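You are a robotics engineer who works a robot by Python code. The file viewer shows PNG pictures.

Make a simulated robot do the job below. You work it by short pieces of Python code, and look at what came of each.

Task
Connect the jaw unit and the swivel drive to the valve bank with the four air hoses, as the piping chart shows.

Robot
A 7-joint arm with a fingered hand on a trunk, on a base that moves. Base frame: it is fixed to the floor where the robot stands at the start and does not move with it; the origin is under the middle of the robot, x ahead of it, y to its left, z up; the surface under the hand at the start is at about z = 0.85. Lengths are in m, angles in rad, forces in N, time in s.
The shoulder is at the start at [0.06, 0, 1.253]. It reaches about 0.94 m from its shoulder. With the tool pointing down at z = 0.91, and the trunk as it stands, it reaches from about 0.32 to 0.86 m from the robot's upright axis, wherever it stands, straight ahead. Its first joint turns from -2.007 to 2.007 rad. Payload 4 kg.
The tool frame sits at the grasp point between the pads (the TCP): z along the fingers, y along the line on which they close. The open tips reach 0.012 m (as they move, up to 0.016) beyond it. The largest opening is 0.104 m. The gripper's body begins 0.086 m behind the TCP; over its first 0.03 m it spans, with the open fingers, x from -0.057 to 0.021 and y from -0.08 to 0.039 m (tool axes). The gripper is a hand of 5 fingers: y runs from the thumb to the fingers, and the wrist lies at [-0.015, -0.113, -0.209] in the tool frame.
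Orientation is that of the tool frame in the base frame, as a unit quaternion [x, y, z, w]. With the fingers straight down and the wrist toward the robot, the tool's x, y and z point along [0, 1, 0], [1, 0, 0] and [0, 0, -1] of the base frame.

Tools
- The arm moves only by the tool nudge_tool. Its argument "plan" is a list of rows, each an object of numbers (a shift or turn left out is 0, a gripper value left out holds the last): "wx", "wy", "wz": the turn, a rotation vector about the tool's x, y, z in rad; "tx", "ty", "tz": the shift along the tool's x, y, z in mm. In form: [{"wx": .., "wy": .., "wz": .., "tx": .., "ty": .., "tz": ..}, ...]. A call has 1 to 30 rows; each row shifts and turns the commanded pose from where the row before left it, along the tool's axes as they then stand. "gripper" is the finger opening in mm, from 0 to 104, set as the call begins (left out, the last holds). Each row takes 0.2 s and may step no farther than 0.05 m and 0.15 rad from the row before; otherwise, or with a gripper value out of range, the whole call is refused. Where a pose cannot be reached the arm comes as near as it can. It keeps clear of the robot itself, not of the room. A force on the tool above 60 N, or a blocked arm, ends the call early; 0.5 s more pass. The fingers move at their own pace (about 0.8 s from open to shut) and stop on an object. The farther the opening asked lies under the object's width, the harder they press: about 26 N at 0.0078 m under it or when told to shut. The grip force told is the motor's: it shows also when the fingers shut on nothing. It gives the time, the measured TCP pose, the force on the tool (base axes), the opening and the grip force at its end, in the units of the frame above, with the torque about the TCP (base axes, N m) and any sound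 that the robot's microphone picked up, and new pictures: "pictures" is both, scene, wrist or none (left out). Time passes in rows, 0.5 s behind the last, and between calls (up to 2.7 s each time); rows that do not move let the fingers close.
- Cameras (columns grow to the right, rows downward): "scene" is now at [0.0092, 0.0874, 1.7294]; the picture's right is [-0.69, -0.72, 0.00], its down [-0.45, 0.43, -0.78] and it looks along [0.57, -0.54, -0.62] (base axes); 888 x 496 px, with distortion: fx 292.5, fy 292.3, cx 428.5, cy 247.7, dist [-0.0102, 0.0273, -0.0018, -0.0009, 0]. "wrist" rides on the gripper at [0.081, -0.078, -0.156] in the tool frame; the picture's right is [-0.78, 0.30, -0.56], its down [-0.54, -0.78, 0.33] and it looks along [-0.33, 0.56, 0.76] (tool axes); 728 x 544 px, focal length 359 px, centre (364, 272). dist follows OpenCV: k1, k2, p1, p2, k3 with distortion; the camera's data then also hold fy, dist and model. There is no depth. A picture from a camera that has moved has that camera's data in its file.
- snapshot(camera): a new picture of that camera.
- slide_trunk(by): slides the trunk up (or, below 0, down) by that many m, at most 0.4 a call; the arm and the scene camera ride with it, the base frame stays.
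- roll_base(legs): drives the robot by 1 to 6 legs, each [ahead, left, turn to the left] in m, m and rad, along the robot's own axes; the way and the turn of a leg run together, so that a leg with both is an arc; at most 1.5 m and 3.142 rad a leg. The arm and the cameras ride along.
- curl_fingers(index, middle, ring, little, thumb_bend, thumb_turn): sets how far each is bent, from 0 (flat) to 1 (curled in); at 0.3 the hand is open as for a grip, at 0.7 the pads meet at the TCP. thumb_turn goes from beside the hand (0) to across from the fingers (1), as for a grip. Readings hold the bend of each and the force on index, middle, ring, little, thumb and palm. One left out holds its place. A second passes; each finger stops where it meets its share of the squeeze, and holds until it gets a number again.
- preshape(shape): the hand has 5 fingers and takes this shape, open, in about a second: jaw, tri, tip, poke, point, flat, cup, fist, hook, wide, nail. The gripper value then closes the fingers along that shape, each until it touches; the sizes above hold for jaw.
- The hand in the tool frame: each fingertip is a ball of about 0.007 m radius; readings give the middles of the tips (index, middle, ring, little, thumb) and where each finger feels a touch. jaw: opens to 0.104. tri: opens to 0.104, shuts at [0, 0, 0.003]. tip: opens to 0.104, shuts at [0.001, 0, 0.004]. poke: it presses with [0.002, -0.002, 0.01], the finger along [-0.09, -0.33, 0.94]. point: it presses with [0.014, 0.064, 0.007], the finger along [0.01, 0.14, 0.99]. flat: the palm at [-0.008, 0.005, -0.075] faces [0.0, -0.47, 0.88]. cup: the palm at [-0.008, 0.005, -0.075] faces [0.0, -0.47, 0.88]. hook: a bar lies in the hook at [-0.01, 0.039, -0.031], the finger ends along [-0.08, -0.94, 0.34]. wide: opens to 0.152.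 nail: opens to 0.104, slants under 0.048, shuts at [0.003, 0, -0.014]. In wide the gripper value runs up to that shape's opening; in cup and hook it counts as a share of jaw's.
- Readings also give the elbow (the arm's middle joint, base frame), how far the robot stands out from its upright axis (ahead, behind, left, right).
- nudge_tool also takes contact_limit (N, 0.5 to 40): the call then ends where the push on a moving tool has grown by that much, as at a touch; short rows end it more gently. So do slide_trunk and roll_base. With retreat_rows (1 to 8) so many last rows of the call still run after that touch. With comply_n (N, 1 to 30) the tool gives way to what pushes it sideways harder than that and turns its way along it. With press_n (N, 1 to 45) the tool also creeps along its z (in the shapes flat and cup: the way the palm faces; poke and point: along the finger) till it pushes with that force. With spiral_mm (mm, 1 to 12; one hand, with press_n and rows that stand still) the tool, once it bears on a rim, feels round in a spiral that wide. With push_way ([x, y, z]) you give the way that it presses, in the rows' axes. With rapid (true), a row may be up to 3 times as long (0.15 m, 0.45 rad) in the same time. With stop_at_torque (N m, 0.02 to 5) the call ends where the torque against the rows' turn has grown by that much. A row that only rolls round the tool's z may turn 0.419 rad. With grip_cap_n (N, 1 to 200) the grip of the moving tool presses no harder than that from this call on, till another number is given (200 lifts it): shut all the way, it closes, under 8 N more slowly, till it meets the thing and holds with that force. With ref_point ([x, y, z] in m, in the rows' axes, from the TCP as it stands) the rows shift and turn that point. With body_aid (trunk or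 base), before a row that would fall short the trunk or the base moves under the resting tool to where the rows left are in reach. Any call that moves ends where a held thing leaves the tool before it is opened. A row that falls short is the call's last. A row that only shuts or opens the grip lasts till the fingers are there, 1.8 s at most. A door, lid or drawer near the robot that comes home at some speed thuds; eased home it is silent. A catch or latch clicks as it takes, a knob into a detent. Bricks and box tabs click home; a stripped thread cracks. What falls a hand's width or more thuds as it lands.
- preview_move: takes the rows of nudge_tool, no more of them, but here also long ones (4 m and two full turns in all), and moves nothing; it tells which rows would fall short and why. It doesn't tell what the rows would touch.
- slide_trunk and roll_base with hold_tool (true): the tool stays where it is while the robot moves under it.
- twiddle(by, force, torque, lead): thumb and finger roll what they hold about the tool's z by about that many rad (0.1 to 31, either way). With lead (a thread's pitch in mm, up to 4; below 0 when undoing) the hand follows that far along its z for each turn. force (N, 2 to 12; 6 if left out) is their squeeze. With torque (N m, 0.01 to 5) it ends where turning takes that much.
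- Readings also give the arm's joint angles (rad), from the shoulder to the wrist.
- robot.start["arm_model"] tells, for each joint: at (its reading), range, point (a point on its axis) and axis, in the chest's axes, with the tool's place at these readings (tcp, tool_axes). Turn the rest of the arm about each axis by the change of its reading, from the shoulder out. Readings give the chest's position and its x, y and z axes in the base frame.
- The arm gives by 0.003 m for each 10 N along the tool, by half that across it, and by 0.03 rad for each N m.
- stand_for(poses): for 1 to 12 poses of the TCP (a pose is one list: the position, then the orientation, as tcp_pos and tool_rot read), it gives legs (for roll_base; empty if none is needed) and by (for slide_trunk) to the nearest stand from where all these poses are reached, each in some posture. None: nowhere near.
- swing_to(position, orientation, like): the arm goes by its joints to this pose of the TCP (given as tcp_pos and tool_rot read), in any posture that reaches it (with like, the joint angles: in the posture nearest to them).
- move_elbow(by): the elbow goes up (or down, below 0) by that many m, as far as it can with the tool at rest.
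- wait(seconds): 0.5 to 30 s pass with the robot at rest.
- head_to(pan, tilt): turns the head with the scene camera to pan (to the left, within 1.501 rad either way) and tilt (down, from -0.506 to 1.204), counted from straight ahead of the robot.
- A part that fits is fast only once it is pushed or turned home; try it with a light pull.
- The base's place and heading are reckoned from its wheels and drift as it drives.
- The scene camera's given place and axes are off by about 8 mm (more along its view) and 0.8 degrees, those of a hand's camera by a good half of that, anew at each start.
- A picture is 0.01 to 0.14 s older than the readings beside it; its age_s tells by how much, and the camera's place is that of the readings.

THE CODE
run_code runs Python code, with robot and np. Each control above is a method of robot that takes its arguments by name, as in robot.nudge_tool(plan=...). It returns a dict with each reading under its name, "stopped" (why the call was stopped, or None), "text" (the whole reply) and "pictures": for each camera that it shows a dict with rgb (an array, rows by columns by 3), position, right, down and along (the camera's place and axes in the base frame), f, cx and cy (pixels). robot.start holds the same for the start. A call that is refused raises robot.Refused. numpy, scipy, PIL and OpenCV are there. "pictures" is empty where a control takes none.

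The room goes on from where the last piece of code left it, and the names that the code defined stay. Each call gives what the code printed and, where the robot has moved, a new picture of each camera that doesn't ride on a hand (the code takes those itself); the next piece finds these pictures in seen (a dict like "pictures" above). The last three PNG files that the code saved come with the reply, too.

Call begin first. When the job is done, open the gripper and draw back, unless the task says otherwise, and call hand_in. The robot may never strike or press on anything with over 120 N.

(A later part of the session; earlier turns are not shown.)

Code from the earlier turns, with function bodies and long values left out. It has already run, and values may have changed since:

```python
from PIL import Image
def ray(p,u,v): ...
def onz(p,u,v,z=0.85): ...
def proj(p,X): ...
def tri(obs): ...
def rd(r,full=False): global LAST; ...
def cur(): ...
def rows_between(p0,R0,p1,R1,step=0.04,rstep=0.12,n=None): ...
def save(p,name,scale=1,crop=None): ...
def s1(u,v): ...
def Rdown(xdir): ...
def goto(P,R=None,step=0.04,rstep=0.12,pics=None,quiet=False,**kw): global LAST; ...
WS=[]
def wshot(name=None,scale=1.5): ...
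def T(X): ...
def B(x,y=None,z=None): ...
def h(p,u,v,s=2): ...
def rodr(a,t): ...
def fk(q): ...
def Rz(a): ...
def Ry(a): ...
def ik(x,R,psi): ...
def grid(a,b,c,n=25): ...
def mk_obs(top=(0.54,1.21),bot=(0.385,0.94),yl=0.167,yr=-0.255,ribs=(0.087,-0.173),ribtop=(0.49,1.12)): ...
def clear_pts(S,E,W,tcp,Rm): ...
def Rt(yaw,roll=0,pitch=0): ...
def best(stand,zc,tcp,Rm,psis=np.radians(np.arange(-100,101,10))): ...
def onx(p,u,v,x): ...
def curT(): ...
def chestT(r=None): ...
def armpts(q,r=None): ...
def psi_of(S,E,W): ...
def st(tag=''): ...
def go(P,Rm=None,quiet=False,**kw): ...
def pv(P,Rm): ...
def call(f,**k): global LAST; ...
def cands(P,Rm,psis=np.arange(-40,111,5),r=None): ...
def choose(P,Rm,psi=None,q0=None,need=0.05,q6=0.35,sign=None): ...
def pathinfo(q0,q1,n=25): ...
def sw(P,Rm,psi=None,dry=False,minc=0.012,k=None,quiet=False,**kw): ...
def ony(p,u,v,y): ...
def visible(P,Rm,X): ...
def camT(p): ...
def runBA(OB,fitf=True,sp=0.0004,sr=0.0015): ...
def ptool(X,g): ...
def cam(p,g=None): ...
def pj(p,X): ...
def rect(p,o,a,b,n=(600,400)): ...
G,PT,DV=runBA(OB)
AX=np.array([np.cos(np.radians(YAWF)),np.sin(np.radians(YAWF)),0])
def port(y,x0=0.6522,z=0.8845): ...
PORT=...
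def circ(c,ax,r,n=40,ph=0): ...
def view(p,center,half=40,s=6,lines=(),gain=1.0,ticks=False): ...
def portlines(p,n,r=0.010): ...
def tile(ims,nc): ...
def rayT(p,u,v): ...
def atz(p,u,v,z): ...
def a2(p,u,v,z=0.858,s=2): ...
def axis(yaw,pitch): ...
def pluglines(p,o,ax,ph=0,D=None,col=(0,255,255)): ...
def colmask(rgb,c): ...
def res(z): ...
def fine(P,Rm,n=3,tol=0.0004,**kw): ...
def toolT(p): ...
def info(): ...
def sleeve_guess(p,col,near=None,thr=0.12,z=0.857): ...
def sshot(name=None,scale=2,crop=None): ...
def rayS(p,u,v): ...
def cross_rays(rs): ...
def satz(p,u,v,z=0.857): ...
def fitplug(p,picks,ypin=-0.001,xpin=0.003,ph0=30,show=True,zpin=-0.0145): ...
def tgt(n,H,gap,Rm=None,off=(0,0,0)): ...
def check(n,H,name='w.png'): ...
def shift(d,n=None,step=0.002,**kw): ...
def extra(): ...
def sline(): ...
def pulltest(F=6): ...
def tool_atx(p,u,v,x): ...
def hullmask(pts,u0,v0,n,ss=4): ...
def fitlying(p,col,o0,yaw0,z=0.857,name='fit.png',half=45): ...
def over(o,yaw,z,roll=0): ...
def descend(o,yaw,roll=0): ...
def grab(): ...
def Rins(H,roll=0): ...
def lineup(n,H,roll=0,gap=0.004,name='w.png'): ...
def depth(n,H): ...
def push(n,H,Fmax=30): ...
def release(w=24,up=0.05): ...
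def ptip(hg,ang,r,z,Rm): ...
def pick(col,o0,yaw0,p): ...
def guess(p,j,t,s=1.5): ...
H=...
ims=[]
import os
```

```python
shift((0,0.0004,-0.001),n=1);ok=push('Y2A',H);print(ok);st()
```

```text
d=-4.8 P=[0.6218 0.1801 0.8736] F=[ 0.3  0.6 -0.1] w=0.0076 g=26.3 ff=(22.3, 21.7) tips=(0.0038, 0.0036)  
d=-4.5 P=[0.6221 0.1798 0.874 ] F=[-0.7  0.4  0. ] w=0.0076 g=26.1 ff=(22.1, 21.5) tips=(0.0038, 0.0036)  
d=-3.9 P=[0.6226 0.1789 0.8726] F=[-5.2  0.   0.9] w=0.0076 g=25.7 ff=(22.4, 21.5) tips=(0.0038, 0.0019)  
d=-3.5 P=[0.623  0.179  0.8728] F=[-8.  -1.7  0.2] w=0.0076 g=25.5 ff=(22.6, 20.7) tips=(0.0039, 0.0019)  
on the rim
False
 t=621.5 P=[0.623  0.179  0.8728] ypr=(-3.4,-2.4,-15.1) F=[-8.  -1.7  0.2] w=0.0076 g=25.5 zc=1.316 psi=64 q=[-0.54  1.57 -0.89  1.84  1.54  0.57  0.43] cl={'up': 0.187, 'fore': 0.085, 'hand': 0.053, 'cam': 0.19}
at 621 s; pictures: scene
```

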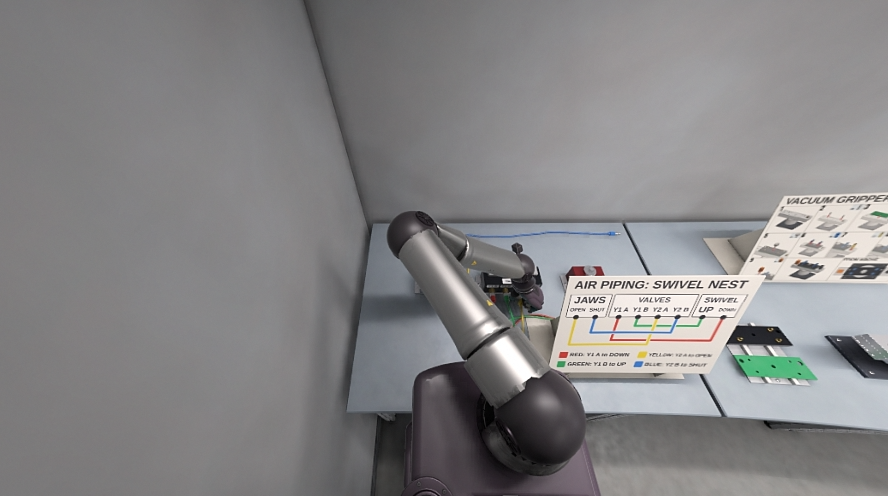

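```python
check('Y2A',H,'w0.png');info()
shift(-AX*0.008,step=0.003);sline();check('Y2A',H,'w1.png');
p=WS[-1];Image.fromarray(view(p,(345,320),55,9,[],1.6,True)).save('hand.png')
```

```text
wrist shot 103
ball - port (mm) [-4.   2.4  0.4]
{'gripper_width': 0.0076, 'grasp_force': 25.5, 'finger forces': [22.6, 0.1, 0.1, 0.0, 20.7, 0.0], 'touch': [[0.0029, 0.0059, -0.0154], None, None, None, [0.0018, -0.0076, -0.0153]]} [[0.0039, 0.0101, -0.0137], [-0.0084, -0.0026, -0.0578]] [0.0019, -0.0125, -0.0155]
P=[0.6199 0.1811 0.8727] F=[ 0.   0.3 -0.9] w=0.0076 g=26.3 ff=(22.4, 21.7) tips=(0.0036, 0.0029)  
wrist shot 104
ball - port (mm) [-7.2  3.3  0.8]
at 622 s; pictures: scene, w0.png, w1.png, hand.png
```

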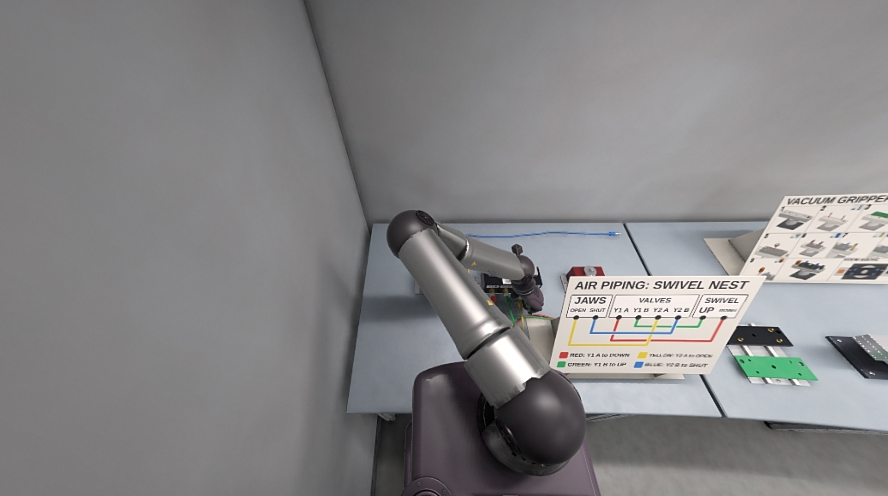

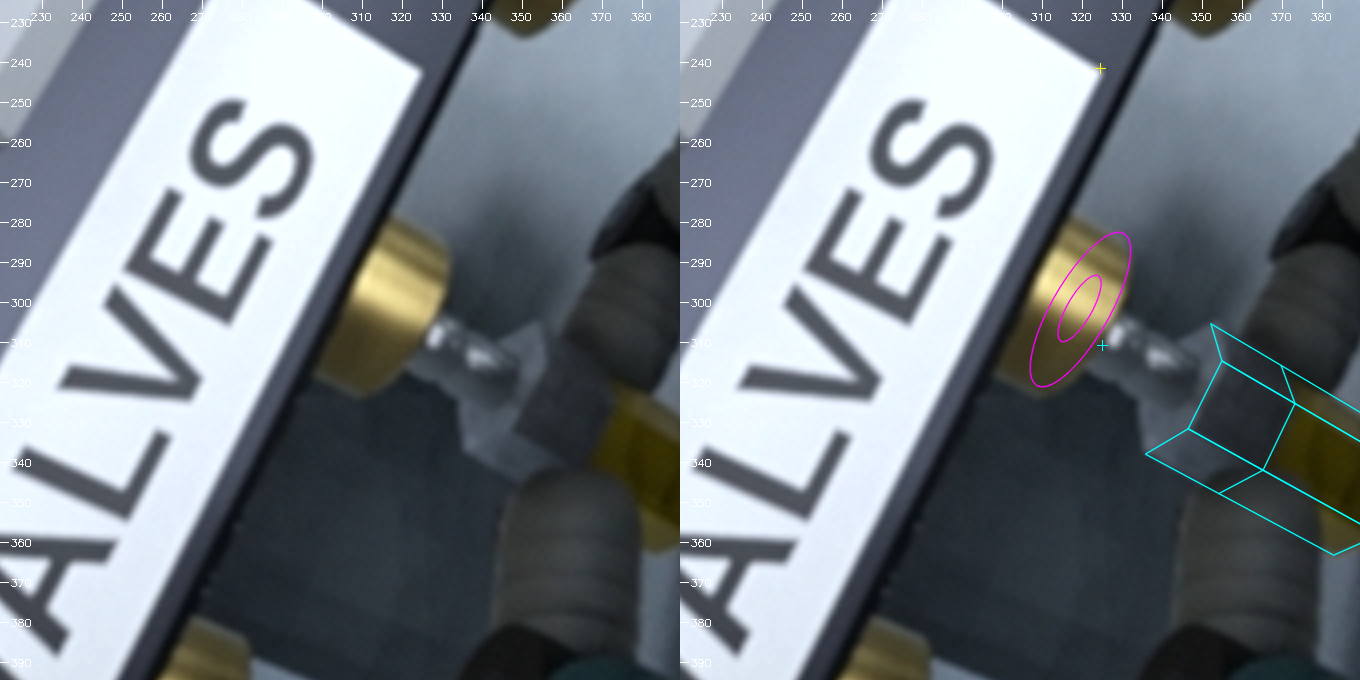

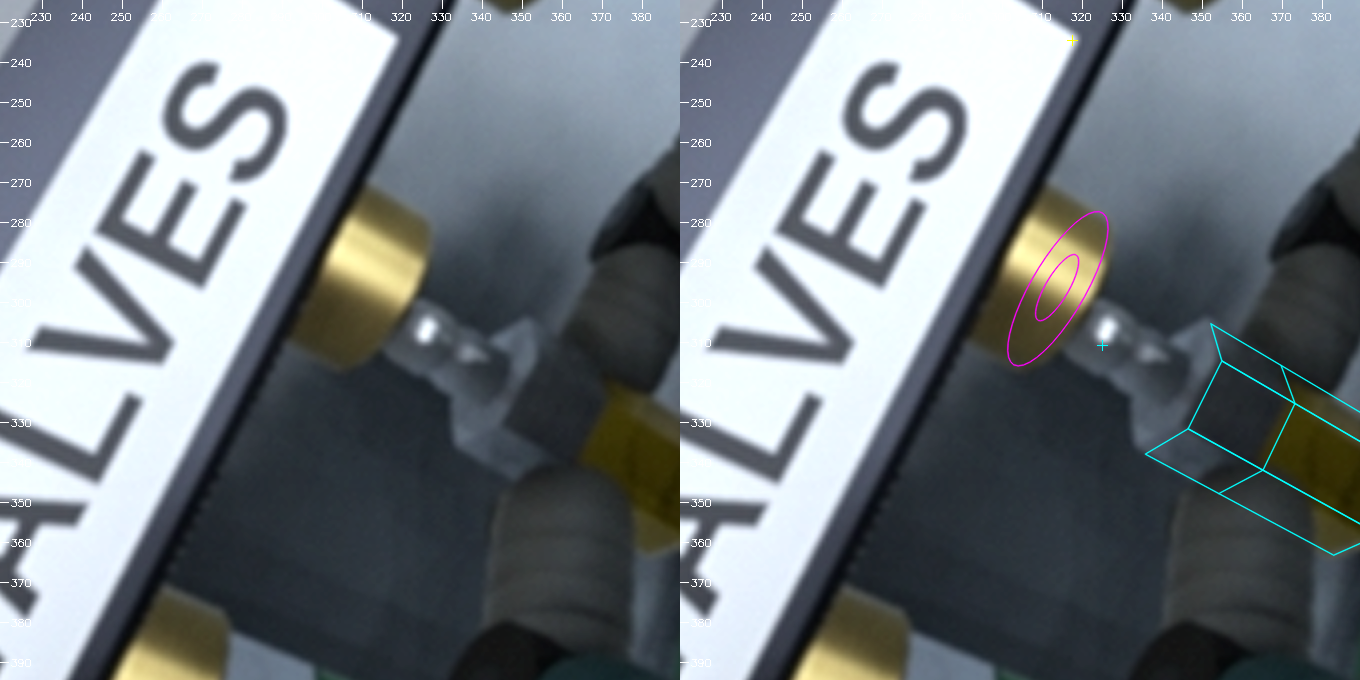

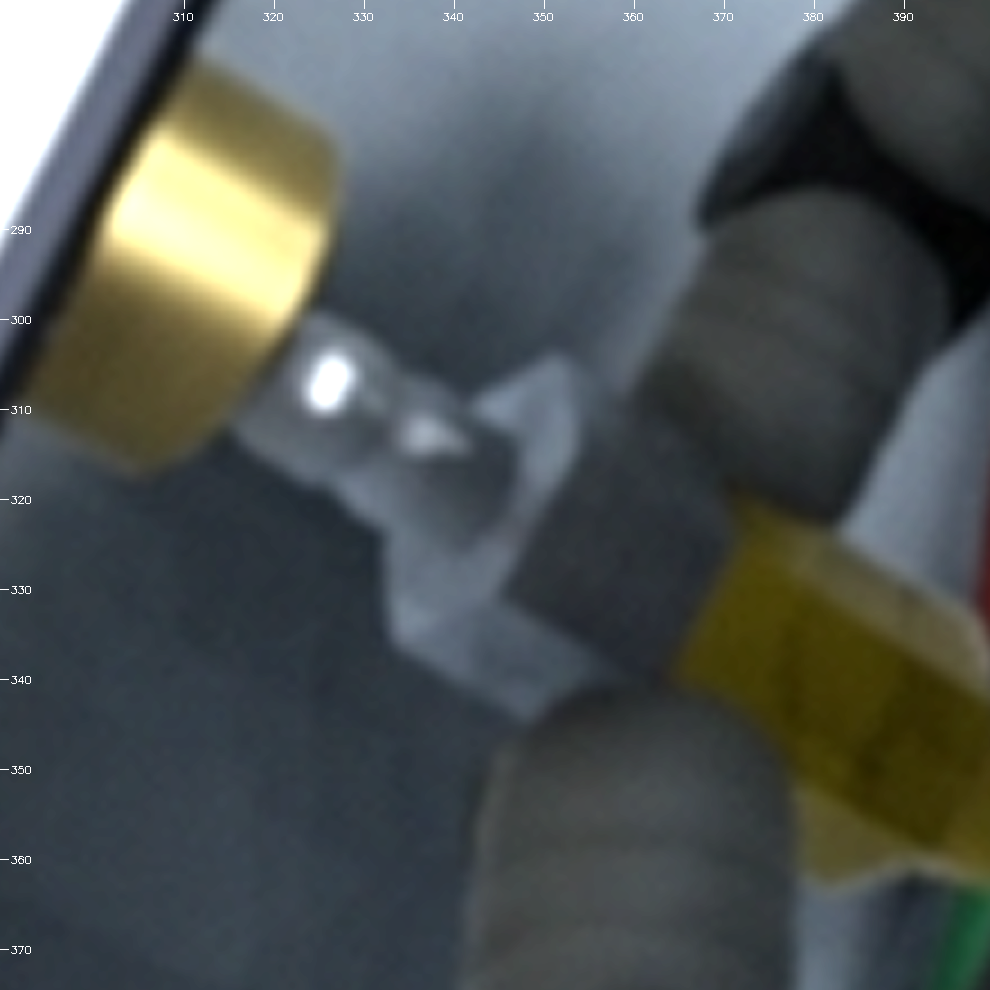

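```python
H0=H
H=fitplug(WS[-1],dict(ball=(323.7,309),n0=(351.5,304),n1=(354,313),n2=(345.5,330),n3=(333.7,336),n4=(332.3,326),j1=(372,323.5),j2=(364.5,339.5),r3=(382.5,363.5)),ypin=-0.0009,ph0=5)
for i in range(97,105):
    tp,R=toolT(WS[i]);print(i,((tp+R@H['ball']-PORT['Y2A'])*1000).round(1))
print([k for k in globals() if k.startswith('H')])
```

```text
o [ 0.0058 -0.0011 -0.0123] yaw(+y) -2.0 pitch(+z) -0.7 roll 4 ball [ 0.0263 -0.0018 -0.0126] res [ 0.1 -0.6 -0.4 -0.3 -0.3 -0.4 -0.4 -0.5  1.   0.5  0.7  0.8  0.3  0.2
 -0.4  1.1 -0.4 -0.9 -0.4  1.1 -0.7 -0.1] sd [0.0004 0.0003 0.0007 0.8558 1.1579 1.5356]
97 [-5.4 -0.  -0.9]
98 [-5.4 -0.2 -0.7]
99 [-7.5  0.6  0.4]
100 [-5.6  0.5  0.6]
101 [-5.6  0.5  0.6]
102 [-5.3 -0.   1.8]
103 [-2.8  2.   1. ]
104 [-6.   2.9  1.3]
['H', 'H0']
at 622 s; pictures: fit.png
```

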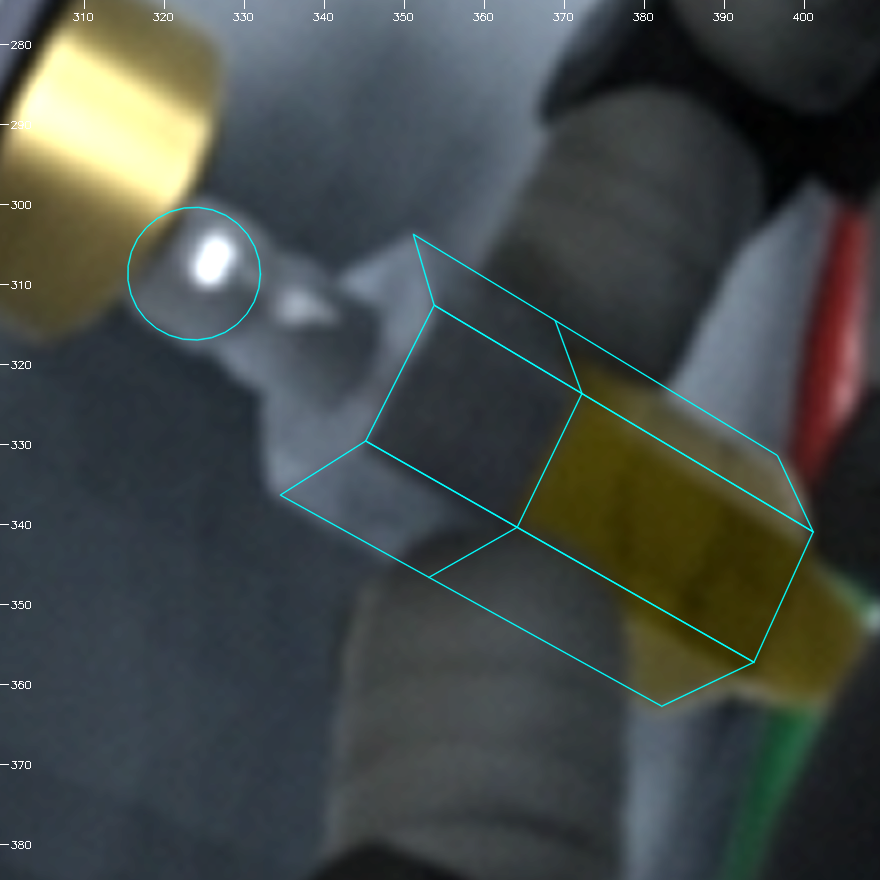

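```python
shift((-0.001,-0.0022,-0.0003),n=2);call('wait',seconds=0.8);sline();check('Y2A',H,'w1.png');
```

```text
P=[0.6188 0.1778 0.8732] F=[0.1 0.7 0.4] w=0.0076 g=25.8 ff=(22.3, 21.6) tips=(0.0036, 0.0029)  
wrist shot 105
ball - port (mm) [-5.1  0.1 -0.6]
at 624 s; pictures: scene, w1.png
```

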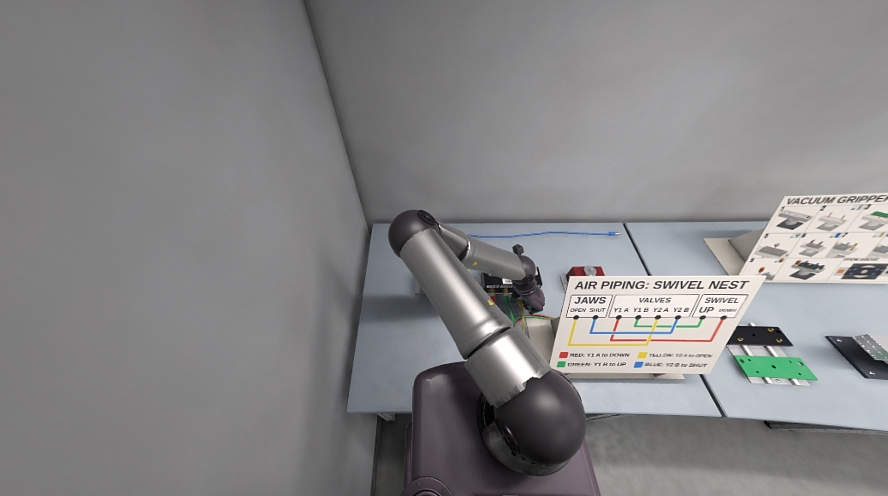

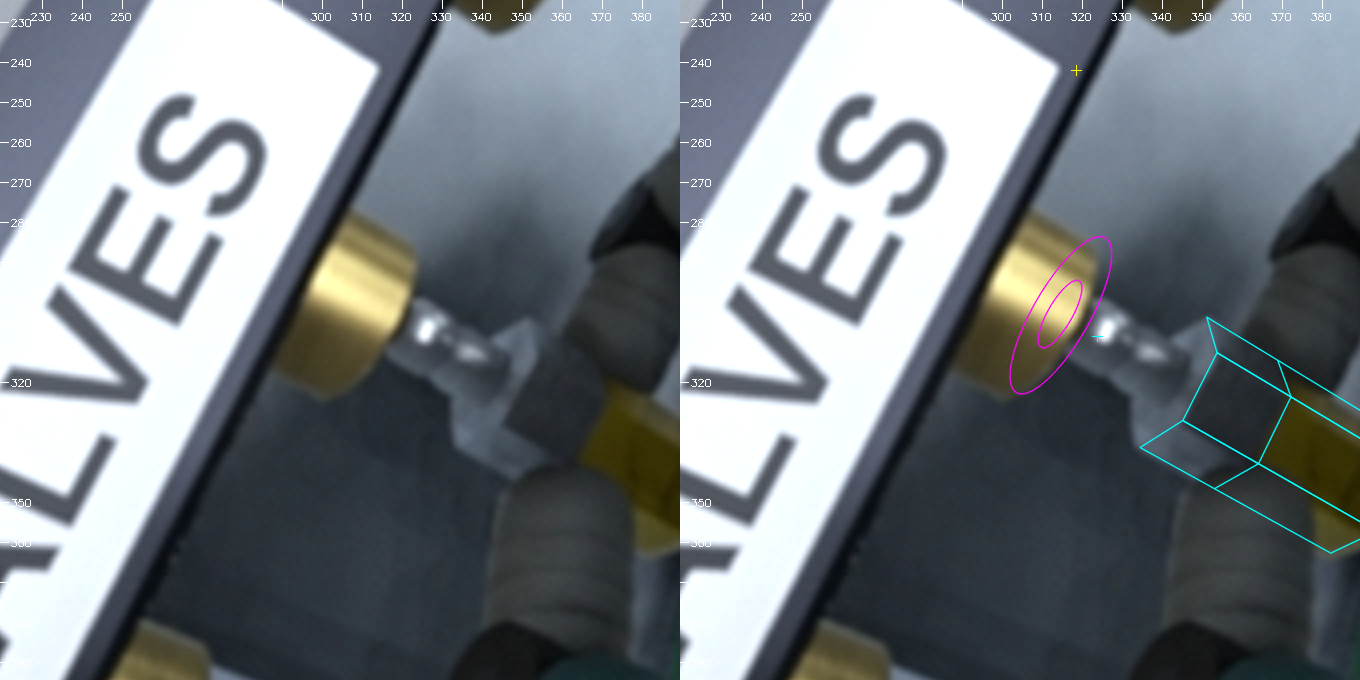

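```python
shift((0.0,0.0009,0.0003),n=1);sline();ok=push('Y2A',H);print(ok);st();check('Y2A',H,'w1.png');
```

```text
P=[0.6174 0.1788 0.8725] F=[ 1.4 -0.3 -0.4] w=0.0076 g=26.3 ff=(22.4, 21.6) tips=(0.0036, 0.0029)  
d=-5.3 P=[0.6201 0.1782 0.8733] F=[ 0.6  0.7 -0.9] w=0.0076 g=26.2 ff=(22.4, 21.7) tips=(0.0036, 0.0029)  
d=-4.0 P=[0.6214 0.1772 0.8736] F=[-0.7 -0.1 -0.2] w=0.0076 g=25.6 ff=(22.3, 21.5) tips=(0.0036, 0.003)  
d=-2.1 P=[0.6233 0.1778 0.873 ] F=[ 0.  -0.1 -0.6] w=0.0078 g=25.8 ff=(22.2, 21.4) tips=(0.0036, 0.0032)  
d=-0.7 P=[0.6247 0.176  0.8726] F=[-2.6  0.1 -0.9] w=0.0078 g=25.8 ff=(22.5, 21.7) tips=(0.0036, 0.0032)  
d=-0.2 P=[0.6252 0.1761 0.8721] F=[-4.3  0.3 -1.1] w=0.0078 g=26.3 ff=(22.7, 21.1) tips=(0.0042, 0.0032)  
d=2.6 P=[0.628  0.1772 0.8723] F=[-4.9 -0.  -0.4] w=0.0078 g=25.9 ff=(23.0, 22.0) tips=(0.0037, 0.0002)  
d=4.6 P=[0.63   0.1772 0.8742] F=[-5.9 -0.8 -0.1] w=0.0078 g=25.9 ff=(22.8, 21.0) tips=(0.0038, 0.0002)  
d=4.8 P=[0.6302 0.177  0.8706] F=[-8.6 -1.7 -0.5] w=0.0077 g=26.0 ff=(22.9, 21.0) tips=(0.0038, 0.0002)  
d=4.3 P=[0.6297 0.177  0.8715] F=[-11.   -1.   -0.5] w=0.0077 g=25.6 ff=(22.7, 20.6) tips=(0.0038, 0.0015)  
d=5.7 P=[0.6311 0.1764 0.8712] F=[-13.1  -1.   -1.2] w=0.0073 g=26.0 ff=(22.0, 20.9) tips=(0.0038, -0.0004)  
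d=5.8 P=[0.6312 0.1769 0.8711] F=[-14.2  -1.9   0. ] w=0.0073 g=26.0 ff=(22.9, 20.4) tips=(0.0038, 0.0004)  
d=6.9 P=[0.6324 0.1773 0.8713] F=[-16.5  -0.   -0.2] w=0.0073 g=25.5 ff=(22.1, 20.7) tips=(0.0038, 0.0004)  
d=7.0 P=[0.6325 0.1772 0.8713] F=[-16.5  -0.4  -0.1] w=0.0073 g=26.3 ff=(21.8, 20.6) tips=(0.0038, 0.0004)  
d=11.0 P=[0.6364 0.176  0.8706] F=[-14.4  -1.3  -1.3] w=0.0073 g=25.9 ff=(22.3, 20.8) tips=(0.0038, 0.0004) {'heard': 'snap'} 
True
 t=632.5 P=[0.6364 0.176  0.8706] ypr=(-3.7,-2.2,-15.2) F=[-14.4  -1.3  -1.3] w=0.0073 g=25.9 zc=1.311 psi=64 q=[-0.54  1.57 -0.91  1.8   1.48  0.6   0.49] cl={'up': 0.19, 'fore': 0.093, 'hand': 0.055, 'cam': 0.198}  [('heard', 'snap')]
wrist shot 106
ball - port (mm) [11.6 -0.1 -0.7]
at 633 s; pictures: scene, w1.png
```

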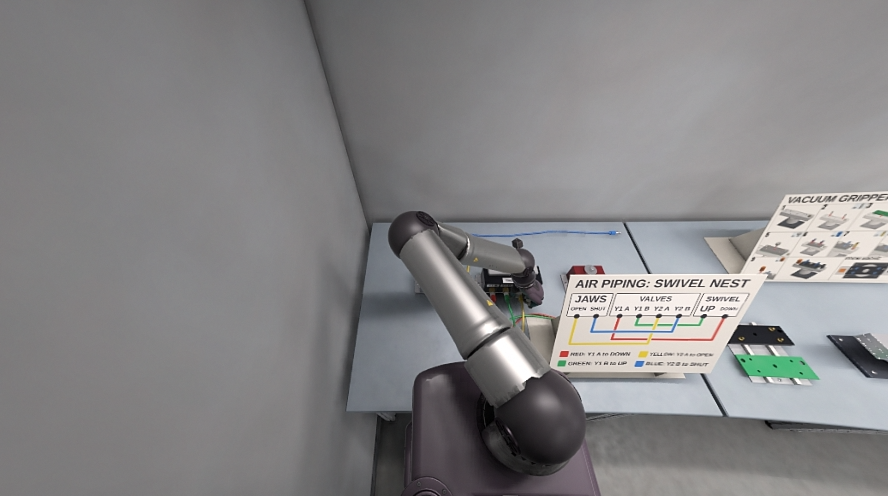

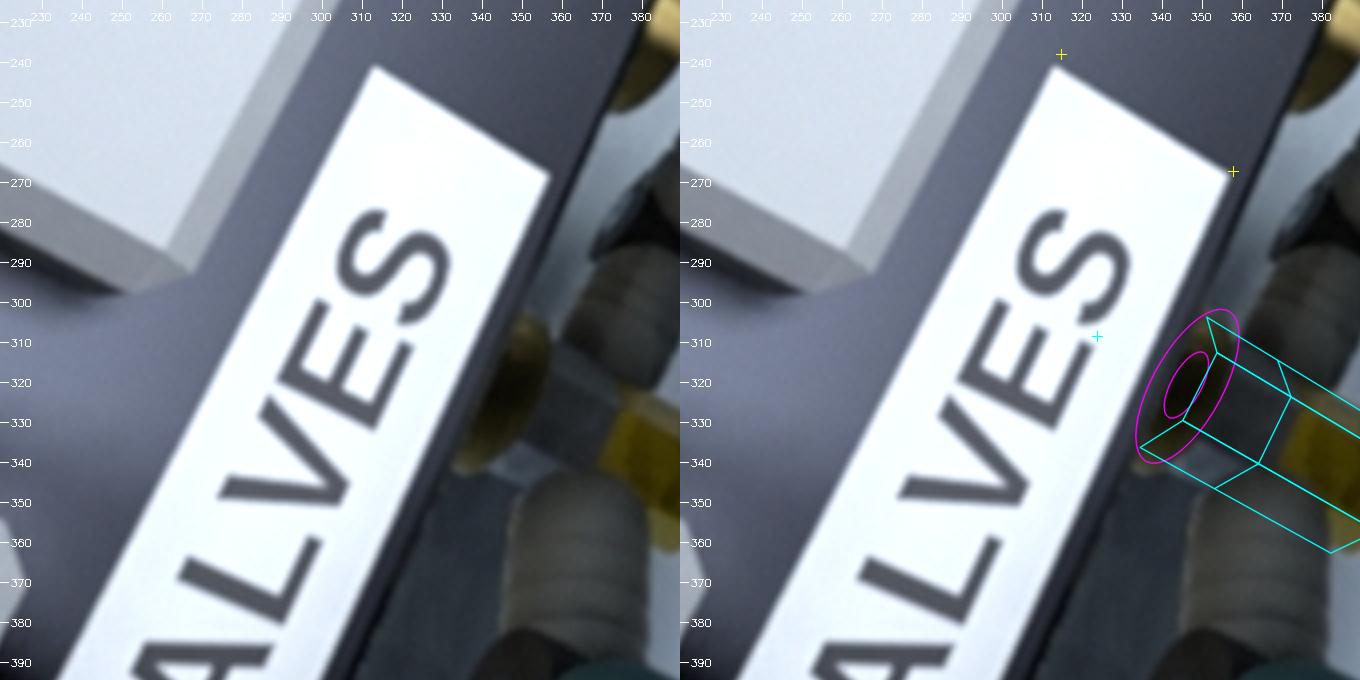

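```python
p=pulltest();st();Image.fromarray(view(p,(345,320),85,5,[],1.6,True)).save('hand.png')
```

```text
P=[0.6359 0.1758 0.8706] F=[-9.3  0.8 -0.2] w=0.0074 g=26.2 ff=(22.5, 21.9) tips=(0.0038, 0.0011)  
P=[0.6353 0.1769 0.8722] F=[-5.5 -0.1 -0.1] w=0.0075 g=25.4 ff=(23.8, 21.2) tips=(0.0038, 0.0022)  
P=[0.635  0.1769 0.8723] F=[-2.5  0.9 -1.6] w=0.0075 g=26.0 ff=(23.9, 21.7) tips=(0.0038, 0.0022)  
P=[0.6341 0.1771 0.872 ] F=[ 0.9 -1.3 -1.7] w=0.0075 g=26.4 ff=(24.4, 20.7) tips=(0.0038, 0.0034)  
P=[0.6337 0.1772 0.872 ] F=[ 3.5 -1.  -2. ] w=0.0075 g=25.7 ff=(24.5, 20.9) tips=(0.0038, 0.0034)  
P=[0.6337 0.1771 0.8716] F=[ 5.  -0.6 -2.9] w=0.0075 g=25.7 ff=(24.3, 20.9) tips=(0.0038, 0.0034)  
P=[0.6333 0.1773 0.8718] F=[ 6.7 -0.  -2.8] w=0.0073 g=26.3 ff=(24.3, 20.9) tips=(0.0046, 0.0038)  
wrist shot 107
P=[0.6342 0.1778 0.873 ] F=[-1.1  0.  -0.9] w=0.0073 g=25.9 ff=(24.1, 21.7) tips=(0.0037, 0.003)  
 t=637.6 P=[0.6342 0.1778 0.873 ] ypr=(-3.4,-2.2,-15.4) F=[-1.1  0.  -0.9] w=0.0073 g=25.9 zc=1.312 psi=64 q=[-0.53  1.56 -0.9   1.82  1.49  0.58  0.47] cl={'up': 0.19, 'fore': 0.09, 'hand': 0.055, 'cam': 0.197}
at 638 s; pictures: scene, hand.png
```

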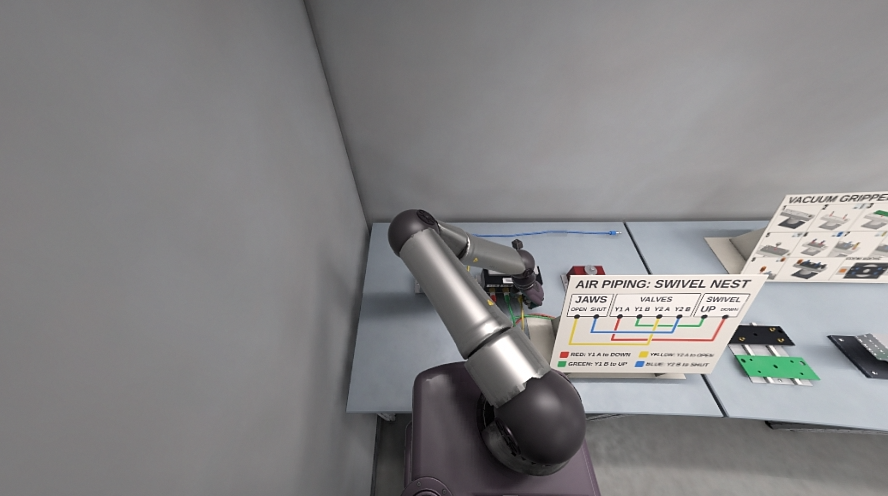

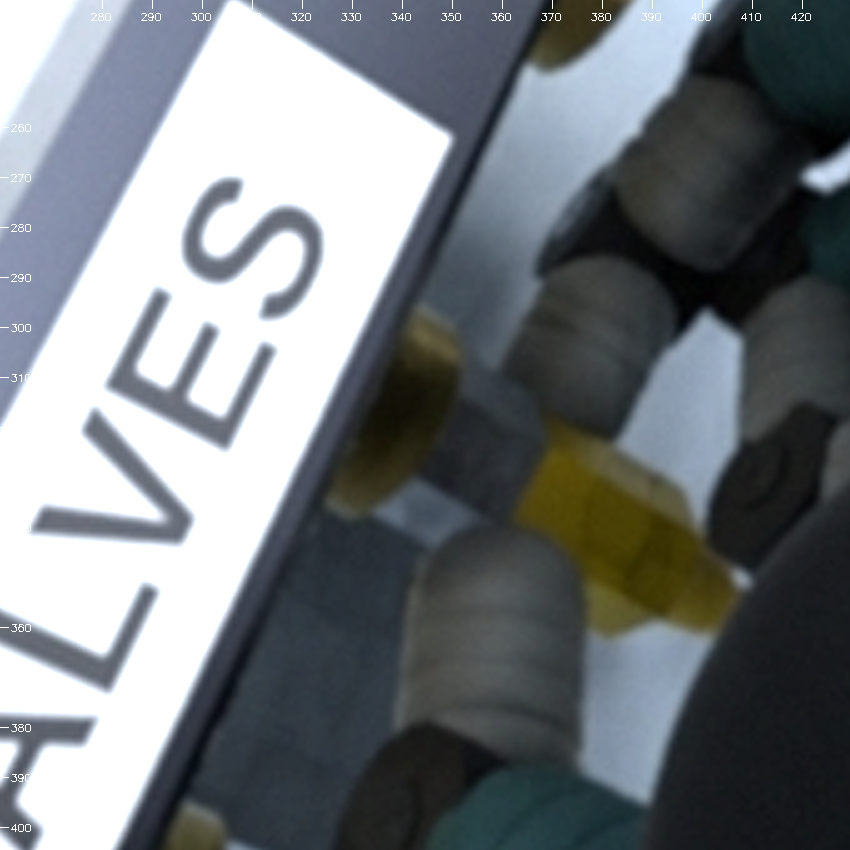

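```python
release(w=22,up=0.07)
sw((0.68,0.25,1.01),Rt(0,-5),psi=62,sign=1)
call('nudge_tool',plan=[{}]*2,gripper=28)
for P,Rm in [((0.79,0.35,0.96),Rt(0)),((0.79,0.35,0.85),Rt(0)),((0.61,0.479,0.875),Rt(0))]:
    cs=cands(P,Rm,np.arange(-20,100,10))
    print(P)
    for k in cs:
        if k['mg']>0.15: print('  ',int(k['psi']),k['q'].round(2),{a:round(b,3) for a,b in k['cl'].items()})
wshot('w.png',1.3);
```

```text
P=[0.636  0.1787 0.8718] F=[-0.2  0.6  0.3] w=0.0226 g=0.0 ff=(0.1, 0.0) tips=(0.0032, 0.0016)  
P=[0.6353 0.1724 0.8919] F=[ 0.8 -0.4 -0.2] w=0.0226 g=0.1 ff=(0.0, 0.0) tips=(0.0032, 0.0016)  
 t=642.4 P=[0.6363 0.1735 0.9617] ypr=(-3.4,-2.2,-15.3) F=[ 0.1  0.4 -0.4] w=0.0226 g=0.1 zc=1.315 psi=64 q=[-0.59  1.4  -1.05  1.93  1.34  0.69  0.48] cl={'up': 0.177, 'fore': 0.063, 'hand': 0.057, 'cam': 0.162}  
plan psi 62 [-0.88  1.32 -1.1   1.89  0.92  0.66  1.01] {'up': 0.106, 'fore': 0.063, 'hand': 0.057, 'cam': 0.162} zmin 0.962 dev [0.    0.001 0.002]
 t=643.7 P=[0.6798 0.2501 1.0106] ypr=(0.0,0.1,-4.9) F=[ 0.1 -0.1 -0.6] w=0.0226 g=0.1 zc=1.316 psi=61 q=[-0.87  1.31 -1.09  1.9   0.9   0.64  1.03] cl={'up': 0.108, 'fore': 0.113, 'hand': 0.127, 'cam': 0.209}  
(0.79, 0.35, 0.96)
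   -20 [-0.03  1.21  0.36  1.35 -1.12  1.16  2.54] {'up': 0.227, 'fore': 0.18, 'hand': 0.18, 'cam': 0.099}
   -20 [-0.03  1.21  0.36  1.35  2.02 -1.16 -0.61] {'up': 0.227, 'fore': 0.18, 'hand': 0.18, 'cam': 0.099}
   -10 [-0.15  1.18  0.18  1.35 -0.96  1.06  2.47] {'up': 0.246, 'fore': 0.18, 'hand': 0.18, 'cam': 0.099}
   -10 [-0.15  1.18  0.18  1.35  2.19 -1.06 -0.67] {'up': 0.246, 'fore': 0.18, 'hand': 0.18, 'cam': 0.099}
   0 [-0.26  1.17 -0.    1.35 -0.78  0.98  2.39] {'up': 0.261, 'fore': 0.18, 'hand': 0.18, 'cam': 0.099}
   0 [-0.26  1.17 -0.    1.35  2.37 -0.98 -0.75] {'up': 0.261, 'fore': 0.18, 'hand': 0.18, 'cam': 0.099}
   10 [-0.38  1.18 -0.18  1.35 -0.58  0.91  2.29] {'up': 0.247, 'fore': 0.18, 'hand': 0.18, 'cam': 0.099}
   10 [-0.38  1.18 -0.18  1.35  2.56 -0.91 -0.86] {'up': 0.247, 'fore': 0.18, 'hand': 0.18, 'cam': 0.099}
   20 [-0.49  1.21 -0.36  1.35 -0.36  0.86  2.16] {'up': 0.212, 'fore': 0.18, 'hand': 0.18, 'cam': 0.099}
   30 [-0.6   1.25 -0.53  1.35 -0.13  0.83  2.02] {'up': 0.18, 'fore': 0.18, 'hand': 0.18, 'cam': 0.099}
   40 [-0.69  1.32 -0.69  1.35  0.1   0.83  1.87] {'up': 0.151, 'fore': 0.156, 'hand': 0.18, 'cam': 0.099}
   50 [-0.77  1.39 -0.85  1.35  0.33  0.86  1.73] {'up': 0.127, 'fore': 0.132, 'hand': 0.18, 'cam': 0.099}
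   60 [-0.84  1.48 -0.99  1.35  0.55  0.9   1.6 ] {'up': 0.108, 'fore': 0.113, 'hand': 0.18, 'cam': 0.099}
   60 [-0.84  1.48 -0.99  1.35 -2.59 -0.9  -1.54] {'up': 0.108, 'fore': 0.113, 'hand': 0.18, 'cam': 0.099}
   70 [-0.89  1.57 -1.13  1.35  0.75  0.97  1.5 ] {'up': 0.095, 'fore': 0.1, 'hand': 0.18, 'cam': 0.099}
   70 [-0.89  1.57 -1.13  1.35 -2.39 -0.97 -1.65] {'up': 0.095, 'fore': 0.1, 'hand': 0.18, 'cam': 0.099}
   80 [-0.93  1.68 -1.27  1.35  0.93  1.05  1.41] {'up': 0.088, 'fore': 0.093, 'hand': 0.18, 'cam': 0.099}
   80 [-0.93  1.68 -1.27  1.35 -2.21 -1.05 -1.73] {'up': 0.088, 'fore': 0.093, 'hand': 0.18, 'cam': 0.099}
   90 [-0.95  1.78 -1.4   1.35  1.1   1.14  1.35] {'up': 0.088, 'fore': 0.093, 'hand': 0.18, 'cam': 0.099}
   90 [-0.95  1.78 -1.4   1.35 -2.04 -1.14 -1.79] {'up': 0.088, 'fore': 0.093, 'hand': 0.18, 'cam': 0.099}
(0.79, 0.35, 0.85)
   -20 [-0.07  1.47  0.31  1.16 -1.18  1.08  2.59] {'up': 0.189, 'fore': 0.18, 'hand': 0.18, 'cam': 0.099}
   -20 [-0.07  1.47  0.31  1.16  1.96 -1.08 -0.55] {'up': 0.189, 'fore': 0.18, 'hand': 0.18, 'cam': 0.099}
   -10 [-0.17  1.45  0.16  1.16 -1.01  0.99  2.54] {'up': 0.211, 'fore': 0.18, 'hand': 0.18, 'cam': 0.099}
   -10 [-0.17  1.45  0.16  1.16  2.14 -0.99 -0.6 ] {'up': 0.211, 'fore': 0.18, 'hand': 0.18, 'cam': 0.099}
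   0 [-0.26  1.45 -0.    1.16 -0.82  0.92  2.47] {'up': 0.229, 'fore': 0.18, 'hand': 0.18, 'cam': 0.099}
   0 [-0.26  1.45 -0.    1.16  2.32 -0.92 -0.68] {'up': 0.229, 'fore': 0.18, 'hand': 0.18, 'cam': 0.099}
   10 [-0.36  1.45 -0.16  1.16 -0.61  0.86  2.37] {'up': 0.245, 'fore': 0.18, 'hand': 0.18, 'cam': 0.099}
   10 [-0.36  1.45 -0.16  1.16  2.53 -0.86 -0.77] {'up': 0.245, 'fore': 0.18, 'hand': 0.18, 'cam': 0.099}
   20 [-0.45  1.47 -0.31  1.16 -0.39  0.81  2.26] {'up': 0.215, 'fore': 0.18, 'hand': 0.18, 'cam': 0.099}
   30 [-0.54  1.51 -0.47  1.16 -0.16  0.78  2.13] {'up': 0.188, 'fore': 0.18, 'hand': 0.18, 'cam': 0.099}
   40 [-0.62  1.56 -0.62  1.16  0.09  0.78  2.  ] {'up': 0.163, 'fore': 0.168, 'hand': 0.18, 'cam': 0.099}
   50 [-0.7   1.62 -0.76  1.16  0.32  0.8   1.87] {'up': 0.143, 'fore': 0.148, 'hand': 0.18, 'cam': 0.099}
   60 [-0.76  1.69 -0.9   1.16  0.55  0.84  1.75] {'up': 0.128, 'fore': 0.133, 'hand': 0.18, 'cam': 0.099}
   60 [-0.76  1.69 -0.9   1.16 -2.59 -0.84 -1.39] {'up': 0.128, 'fore': 0.133, 'hand': 0.18, 'cam': 0.099}
   70 [-0.81  1.77 -1.04  1.16  0.76  0.9   1.65] {'up': 0.118, 'fore': 0.123, 'hand': 0.18, 'cam': 0.099}
   70 [-0.81  1.77 -1.04  1.16 -2.38 -0.9  -1.49] {'up': 0.118, 'fore': 0.123, 'hand': 0.18, 'cam': 0.099}
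   80 [-0.86  1.86 -1.18  1.16  0.95  0.97  1.57] {'up': 0.113, 'fore': 0.118, 'hand': 0.18, 'cam': 0.099}
   80 [-0.86  1.86 -1.18  1.16 -2.19 -0.97 -1.57] {'up': 0.113, 'fore': 0.118, 'hand': 0.18, 'cam': 0.099}
   90 [-0.89  1.95 -1.31  1.16  1.13  1.05  1.52] {'up': 0.114, 'fore': 0.119, 'hand': 0.18, 'cam': 0.099}
   90 [-0.89  1.95 -1.31  1.16 -2.01 -1.05 -1.63] {'up': 0.114, 'fore': 0.119, 'hand': 0.18, 'cam': 0.099}
(0.61, 0.479, 0.875)
   -20 [-0.42  1.3   0.32  1.62  2.08 -1.02 -0.07] {'up': 0.23, 'fore': 0.108, 'hand': 0.108, 'cam': 0.158}
   -10 [-0.55  1.27  0.16  1.62  2.25 -0.92 -0.16] {'up': 0.193, 'fore': 0.108, 'hand': 0.108, 'cam': 0.158}
   0 [-0.68  1.26  0.    1.62  2.45 -0.83 -0.27] {'up': 0.158, 'fore': 0.108, 'hand': 0.108, 'cam': 0.158}
   10 [-0.81  1.27 -0.16  1.62 -0.47  0.76  2.72] {'up': 0.124, 'fore': 0.108, 'hand': 0.108, 'cam': 0.158}
   10 [-0.81  1.27 -0.16  1.62  2.67 -0.76 -0.42] {'up': 0.124, 'fore': 0.108, 'hand': 0.108, 'cam': 0.158}
   20 [-0.94  1.3  -0.32  1.62 -0.22  0.71  2.54] {'up': 0.095, 'fore': 0.1, 'hand': 0.108, 'cam': 0.158}
   30 [-1.06  1.35 -0.47  1.62  0.05  0.7   2.35] {'up': 0.069, 'fore': 0.074, 'hand': 0.108, 'cam': 0.158}
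   40 [-1.17  1.41 -0.61  1.62  0.32  0.73  2.16] {'up': 0.048, 'fore': 0.053, 'hand': 0.108, 'cam': 0.158}
   50 [-1.27  1.49 -0.74  1.62  0.56  0.78  1.99] {'up': 0.033, 'fore': 0.038, 'hand': 0.108, 'cam': 0.158}
   50 [-1.27  1.49 -0.74  1.62 -2.58 -0.78 -1.15] {'up': 0.033, 'fore': 0.038, 'hand': 0.108, 'cam': 0.158}
   60 [-1.36  1.58 -0.86  1.62  0.77  0.86  1.85] {'up': 0.024, 'fore': 0.029, 'hand': 0.108, 'cam': 0.158}
   60 [-1.36  1.58 -0.86  1.62 -2.37 -0.86 -1.29] {'up': 0.024, 'fore': 0.029, 'hand': 0.108, 'cam': 0.158}
   70 [-1.44  1.68 -0.98  1.62  0.96  0.96  1.75] {'up': 0.022, 'fore': 0.027, 'hand': 0.108, 'cam': 0.158}
   70 [-1.44  1.68 -0.98  1.62 -2.18 -0.96 -1.39] {'up': 0.022, 'fore': 0.027, 'hand': 0.108, 'cam': 0.158}
   80 [-1.5   1.79 -1.09  1.62  1.12  1.06  1.67] {'up': 0.026, 'fore': 0.031, 'hand': 0.108, 'cam': 0.158}
   80 [-1.5   1.79 -1.09  1.62 -2.02 -1.06 -1.47] {'up': 0.026, 'fore': 0.031, 'hand': 0.108, 'cam': 0.158}
   90 [-1.56  1.91 -1.19  1.62  1.26  1.18  1.62] {'up': 0.036, 'fore': 0.041, 'hand': 0.108, 'cam': 0.158}
   90 [-1.56  1.91 -1.19  1.62 -1.88 -1.18 -1.52] {'up': 0.036, 'fore': 0.041, 'hand': 0.108, 'cam': 0.158}
wrist shot 108
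at 645 s; pictures: scene, w.png
```

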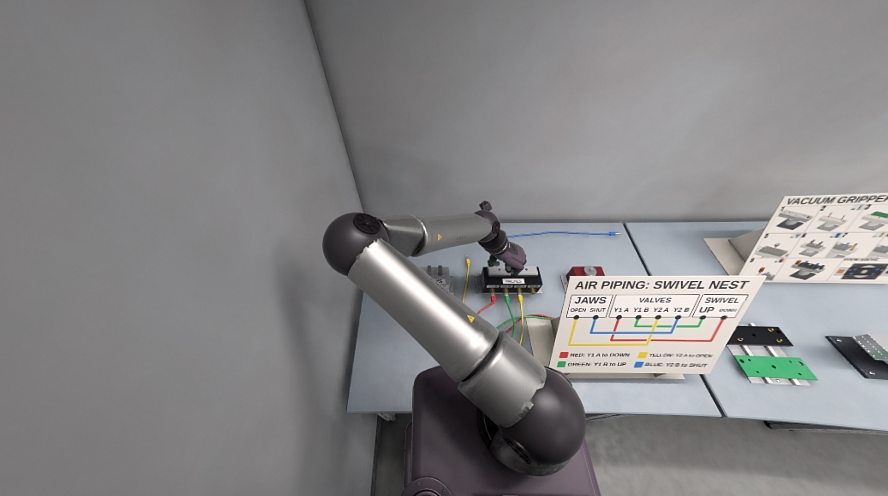

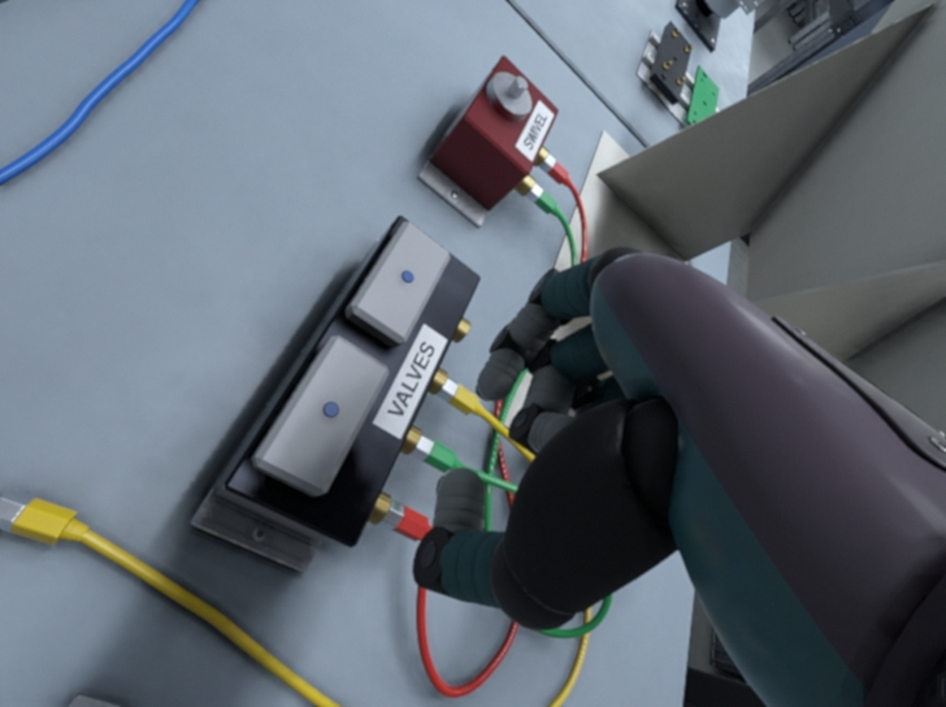

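```python
o,y=guess(WS[-1],(20,518),(0,512),1.3)
sw((0.77,0.33,0.99),Rt(8),psi=35,sign=1)
go((0.80,0.345,0.94),Rt(10),step=0.01,contact_limit=4)
p=wshot('w.png',1.5)
```

```text
[0.801  0.3338 0.857 ] 4.213437182555997
plan psi 35 [-0.69  1.17 -0.65  1.55 -0.06  0.66  1.83] {'up': 0.108, 'fore': 0.113, 'hand': 0.127, 'cam': 0.131} zmin 0.984 dev [0.019 0.006 0.014]
 t=646.5 P=[0.7703 0.3301 0.9896] ypr=(8.1,-0.2,0.1) F=[-0.8  0.6 -0.3] w=0.0287 g=0.1 zc=1.313 psi=36 q=[-0.7   1.18 -0.68  1.55 -0.02  0.67  1.8 ] cl={'up': 0.159, 'fore': 0.164, 'hand': 0.204, 'cam': 0.13}  
 t=650.1 P=[0.801  0.3451 0.9404] ypr=(10.3,-0.0,-0.1) F=[-0.1 -0.4 -0.5] w=0.0287 g=0.1 zc=1.313 psi=38 q=[-0.66  1.32 -0.64  1.38 -0.    0.68  1.82] cl={'up': 0.16, 'fore': 0.165, 'hand': 0.174, 'cam': 0.103}  
wrist shot 109
at 650 s; pictures: scene, w.png
```

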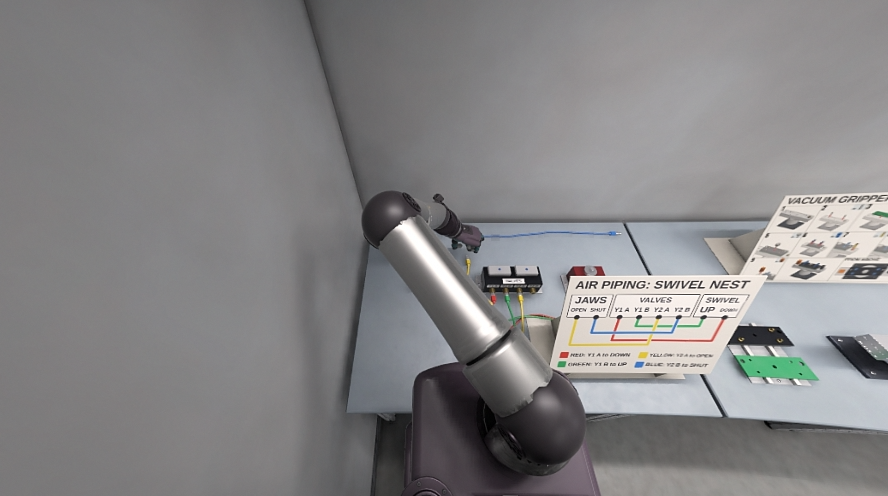

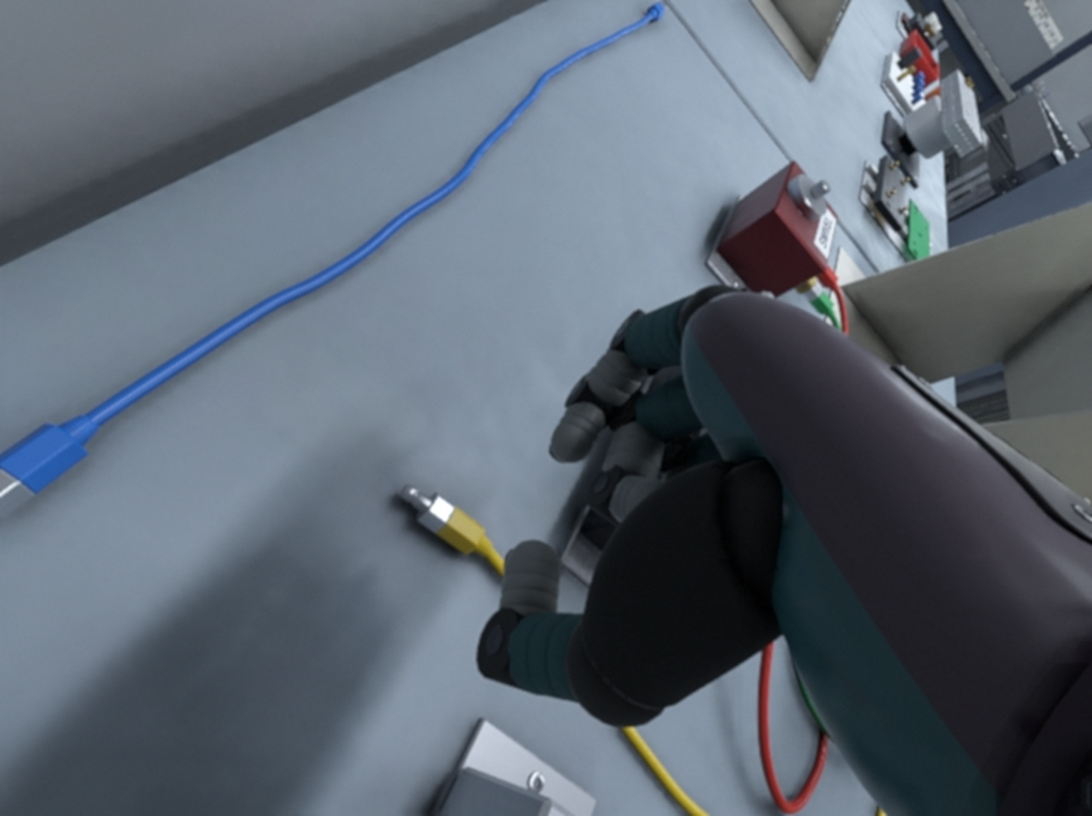

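```python
r=pick('yellow',*guess(WS[-1],(446,522),(405,492)),WS[-1])
```

```text
[0.8004 0.3339 0.857 ] 3.018462369440998
plug yellow [0.8013 0.3334 0.857 ] yaw 3.2
 t=652.5 P=[0.7938 0.3343 0.8955] ypr=(2.9,0.0,0.0) F=[-0.2  0.4  0.1] w=0.0287 g=0.1 zc=1.315 psi=38 q=[-0.62  1.43 -0.62  1.28  0.02  0.73  1.93] cl={'up': 0.166, 'fore': 0.171, 'hand': 0.179, 'cam': 0.099}  
wrist shot 110
plug yellow [0.8021 0.3328 0.857 ] yaw 5.1
t=658.4 pos=[0.852  0.1222 0.8433] rot=[ 0.996 -0.087  0.002 -0.001] F=[1.1, -0.6, 2.8] T=[-0.05, 0.0, 0.01] w=0.027 g=0.0 stopped=stopped in row 13: the force on the tool changed by as much as was asked; the commanded pose now lies on the row's line, as far along as the tool got
 t=658.4 P=[0.7943 0.3316 0.8433] ypr=(4.5,0.2,-0.1) F=[ 1.2 -0.3  2.8] w=0.027 g=0.0 zc=1.315 psi=40 q=[-0.6   1.56 -0.6   1.2   0.03  0.68  1.96] cl={'up': 0.171, 'fore': 0.176, 'hand': 0.18, 'cam': 0.102} STOP stopped in row 13: the force on the tool changed by as much as was asked; the commanded pose now lies on the row's line, as far along as the tool got 
{'gripper_width': 0.027, 'grasp_force': 0.0, 'finger forces': [3.0, 0.0, 0.0, 0.1, 0.0, 0.0], 'touch': [[0.0064, 0.0175, -0.0066], None, None, None, None]} [[0.0015, 0.0211, -0.0141], [-0.0094, -0.0042, -0.0473]] [0.0016, -0.0223, -0.0158]
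P=[0.7943 0.3319 0.8426] F=[0.2 0.1 4.8] w=0.0091 g=25.9 ff=(22.7, 23.2) tips=(0.0039, 0.0021)  
{'gripper_width': 0.0091, 'grasp_force': 25.9, 'finger forces': [22.7, 0.0, 0.0, 0.0, 23.2, 0.1], 'touch': [[0.003, 0.0069, -0.0134], None, None, None, [0.0017, -0.0076, -0.0149]]} [[0.0039, 0.0101, -0.0144], [-0.008, -0.003, -0.0578]] [0.0021, -0.0135, -0.0153]
P=[0.7944 0.3297 0.8632] F=[-0.7  0.6  0.3] w=0.0088 g=26.0 ff=(21.2, 21.2) tips=(0.0039, 0.0021)  
{'gripper_width': 0.0088, 'grasp_force': 26.0, 'finger forces': [21.2, 0.0, 0.0, 0.0, 21.2, 0.1], 'touch': [[0.0032, 0.0061, -0.0141], None, None, None, [0.0016, -0.0084, -0.0141]]} [[0.0039, 0.0101, -0.0144], [-0.008, -0.003, -0.0578]] [0.0021, -0.0135, -0.0153]
wrist shot 111
at 663 s; pictures: scene, fit.png, hand.png
```

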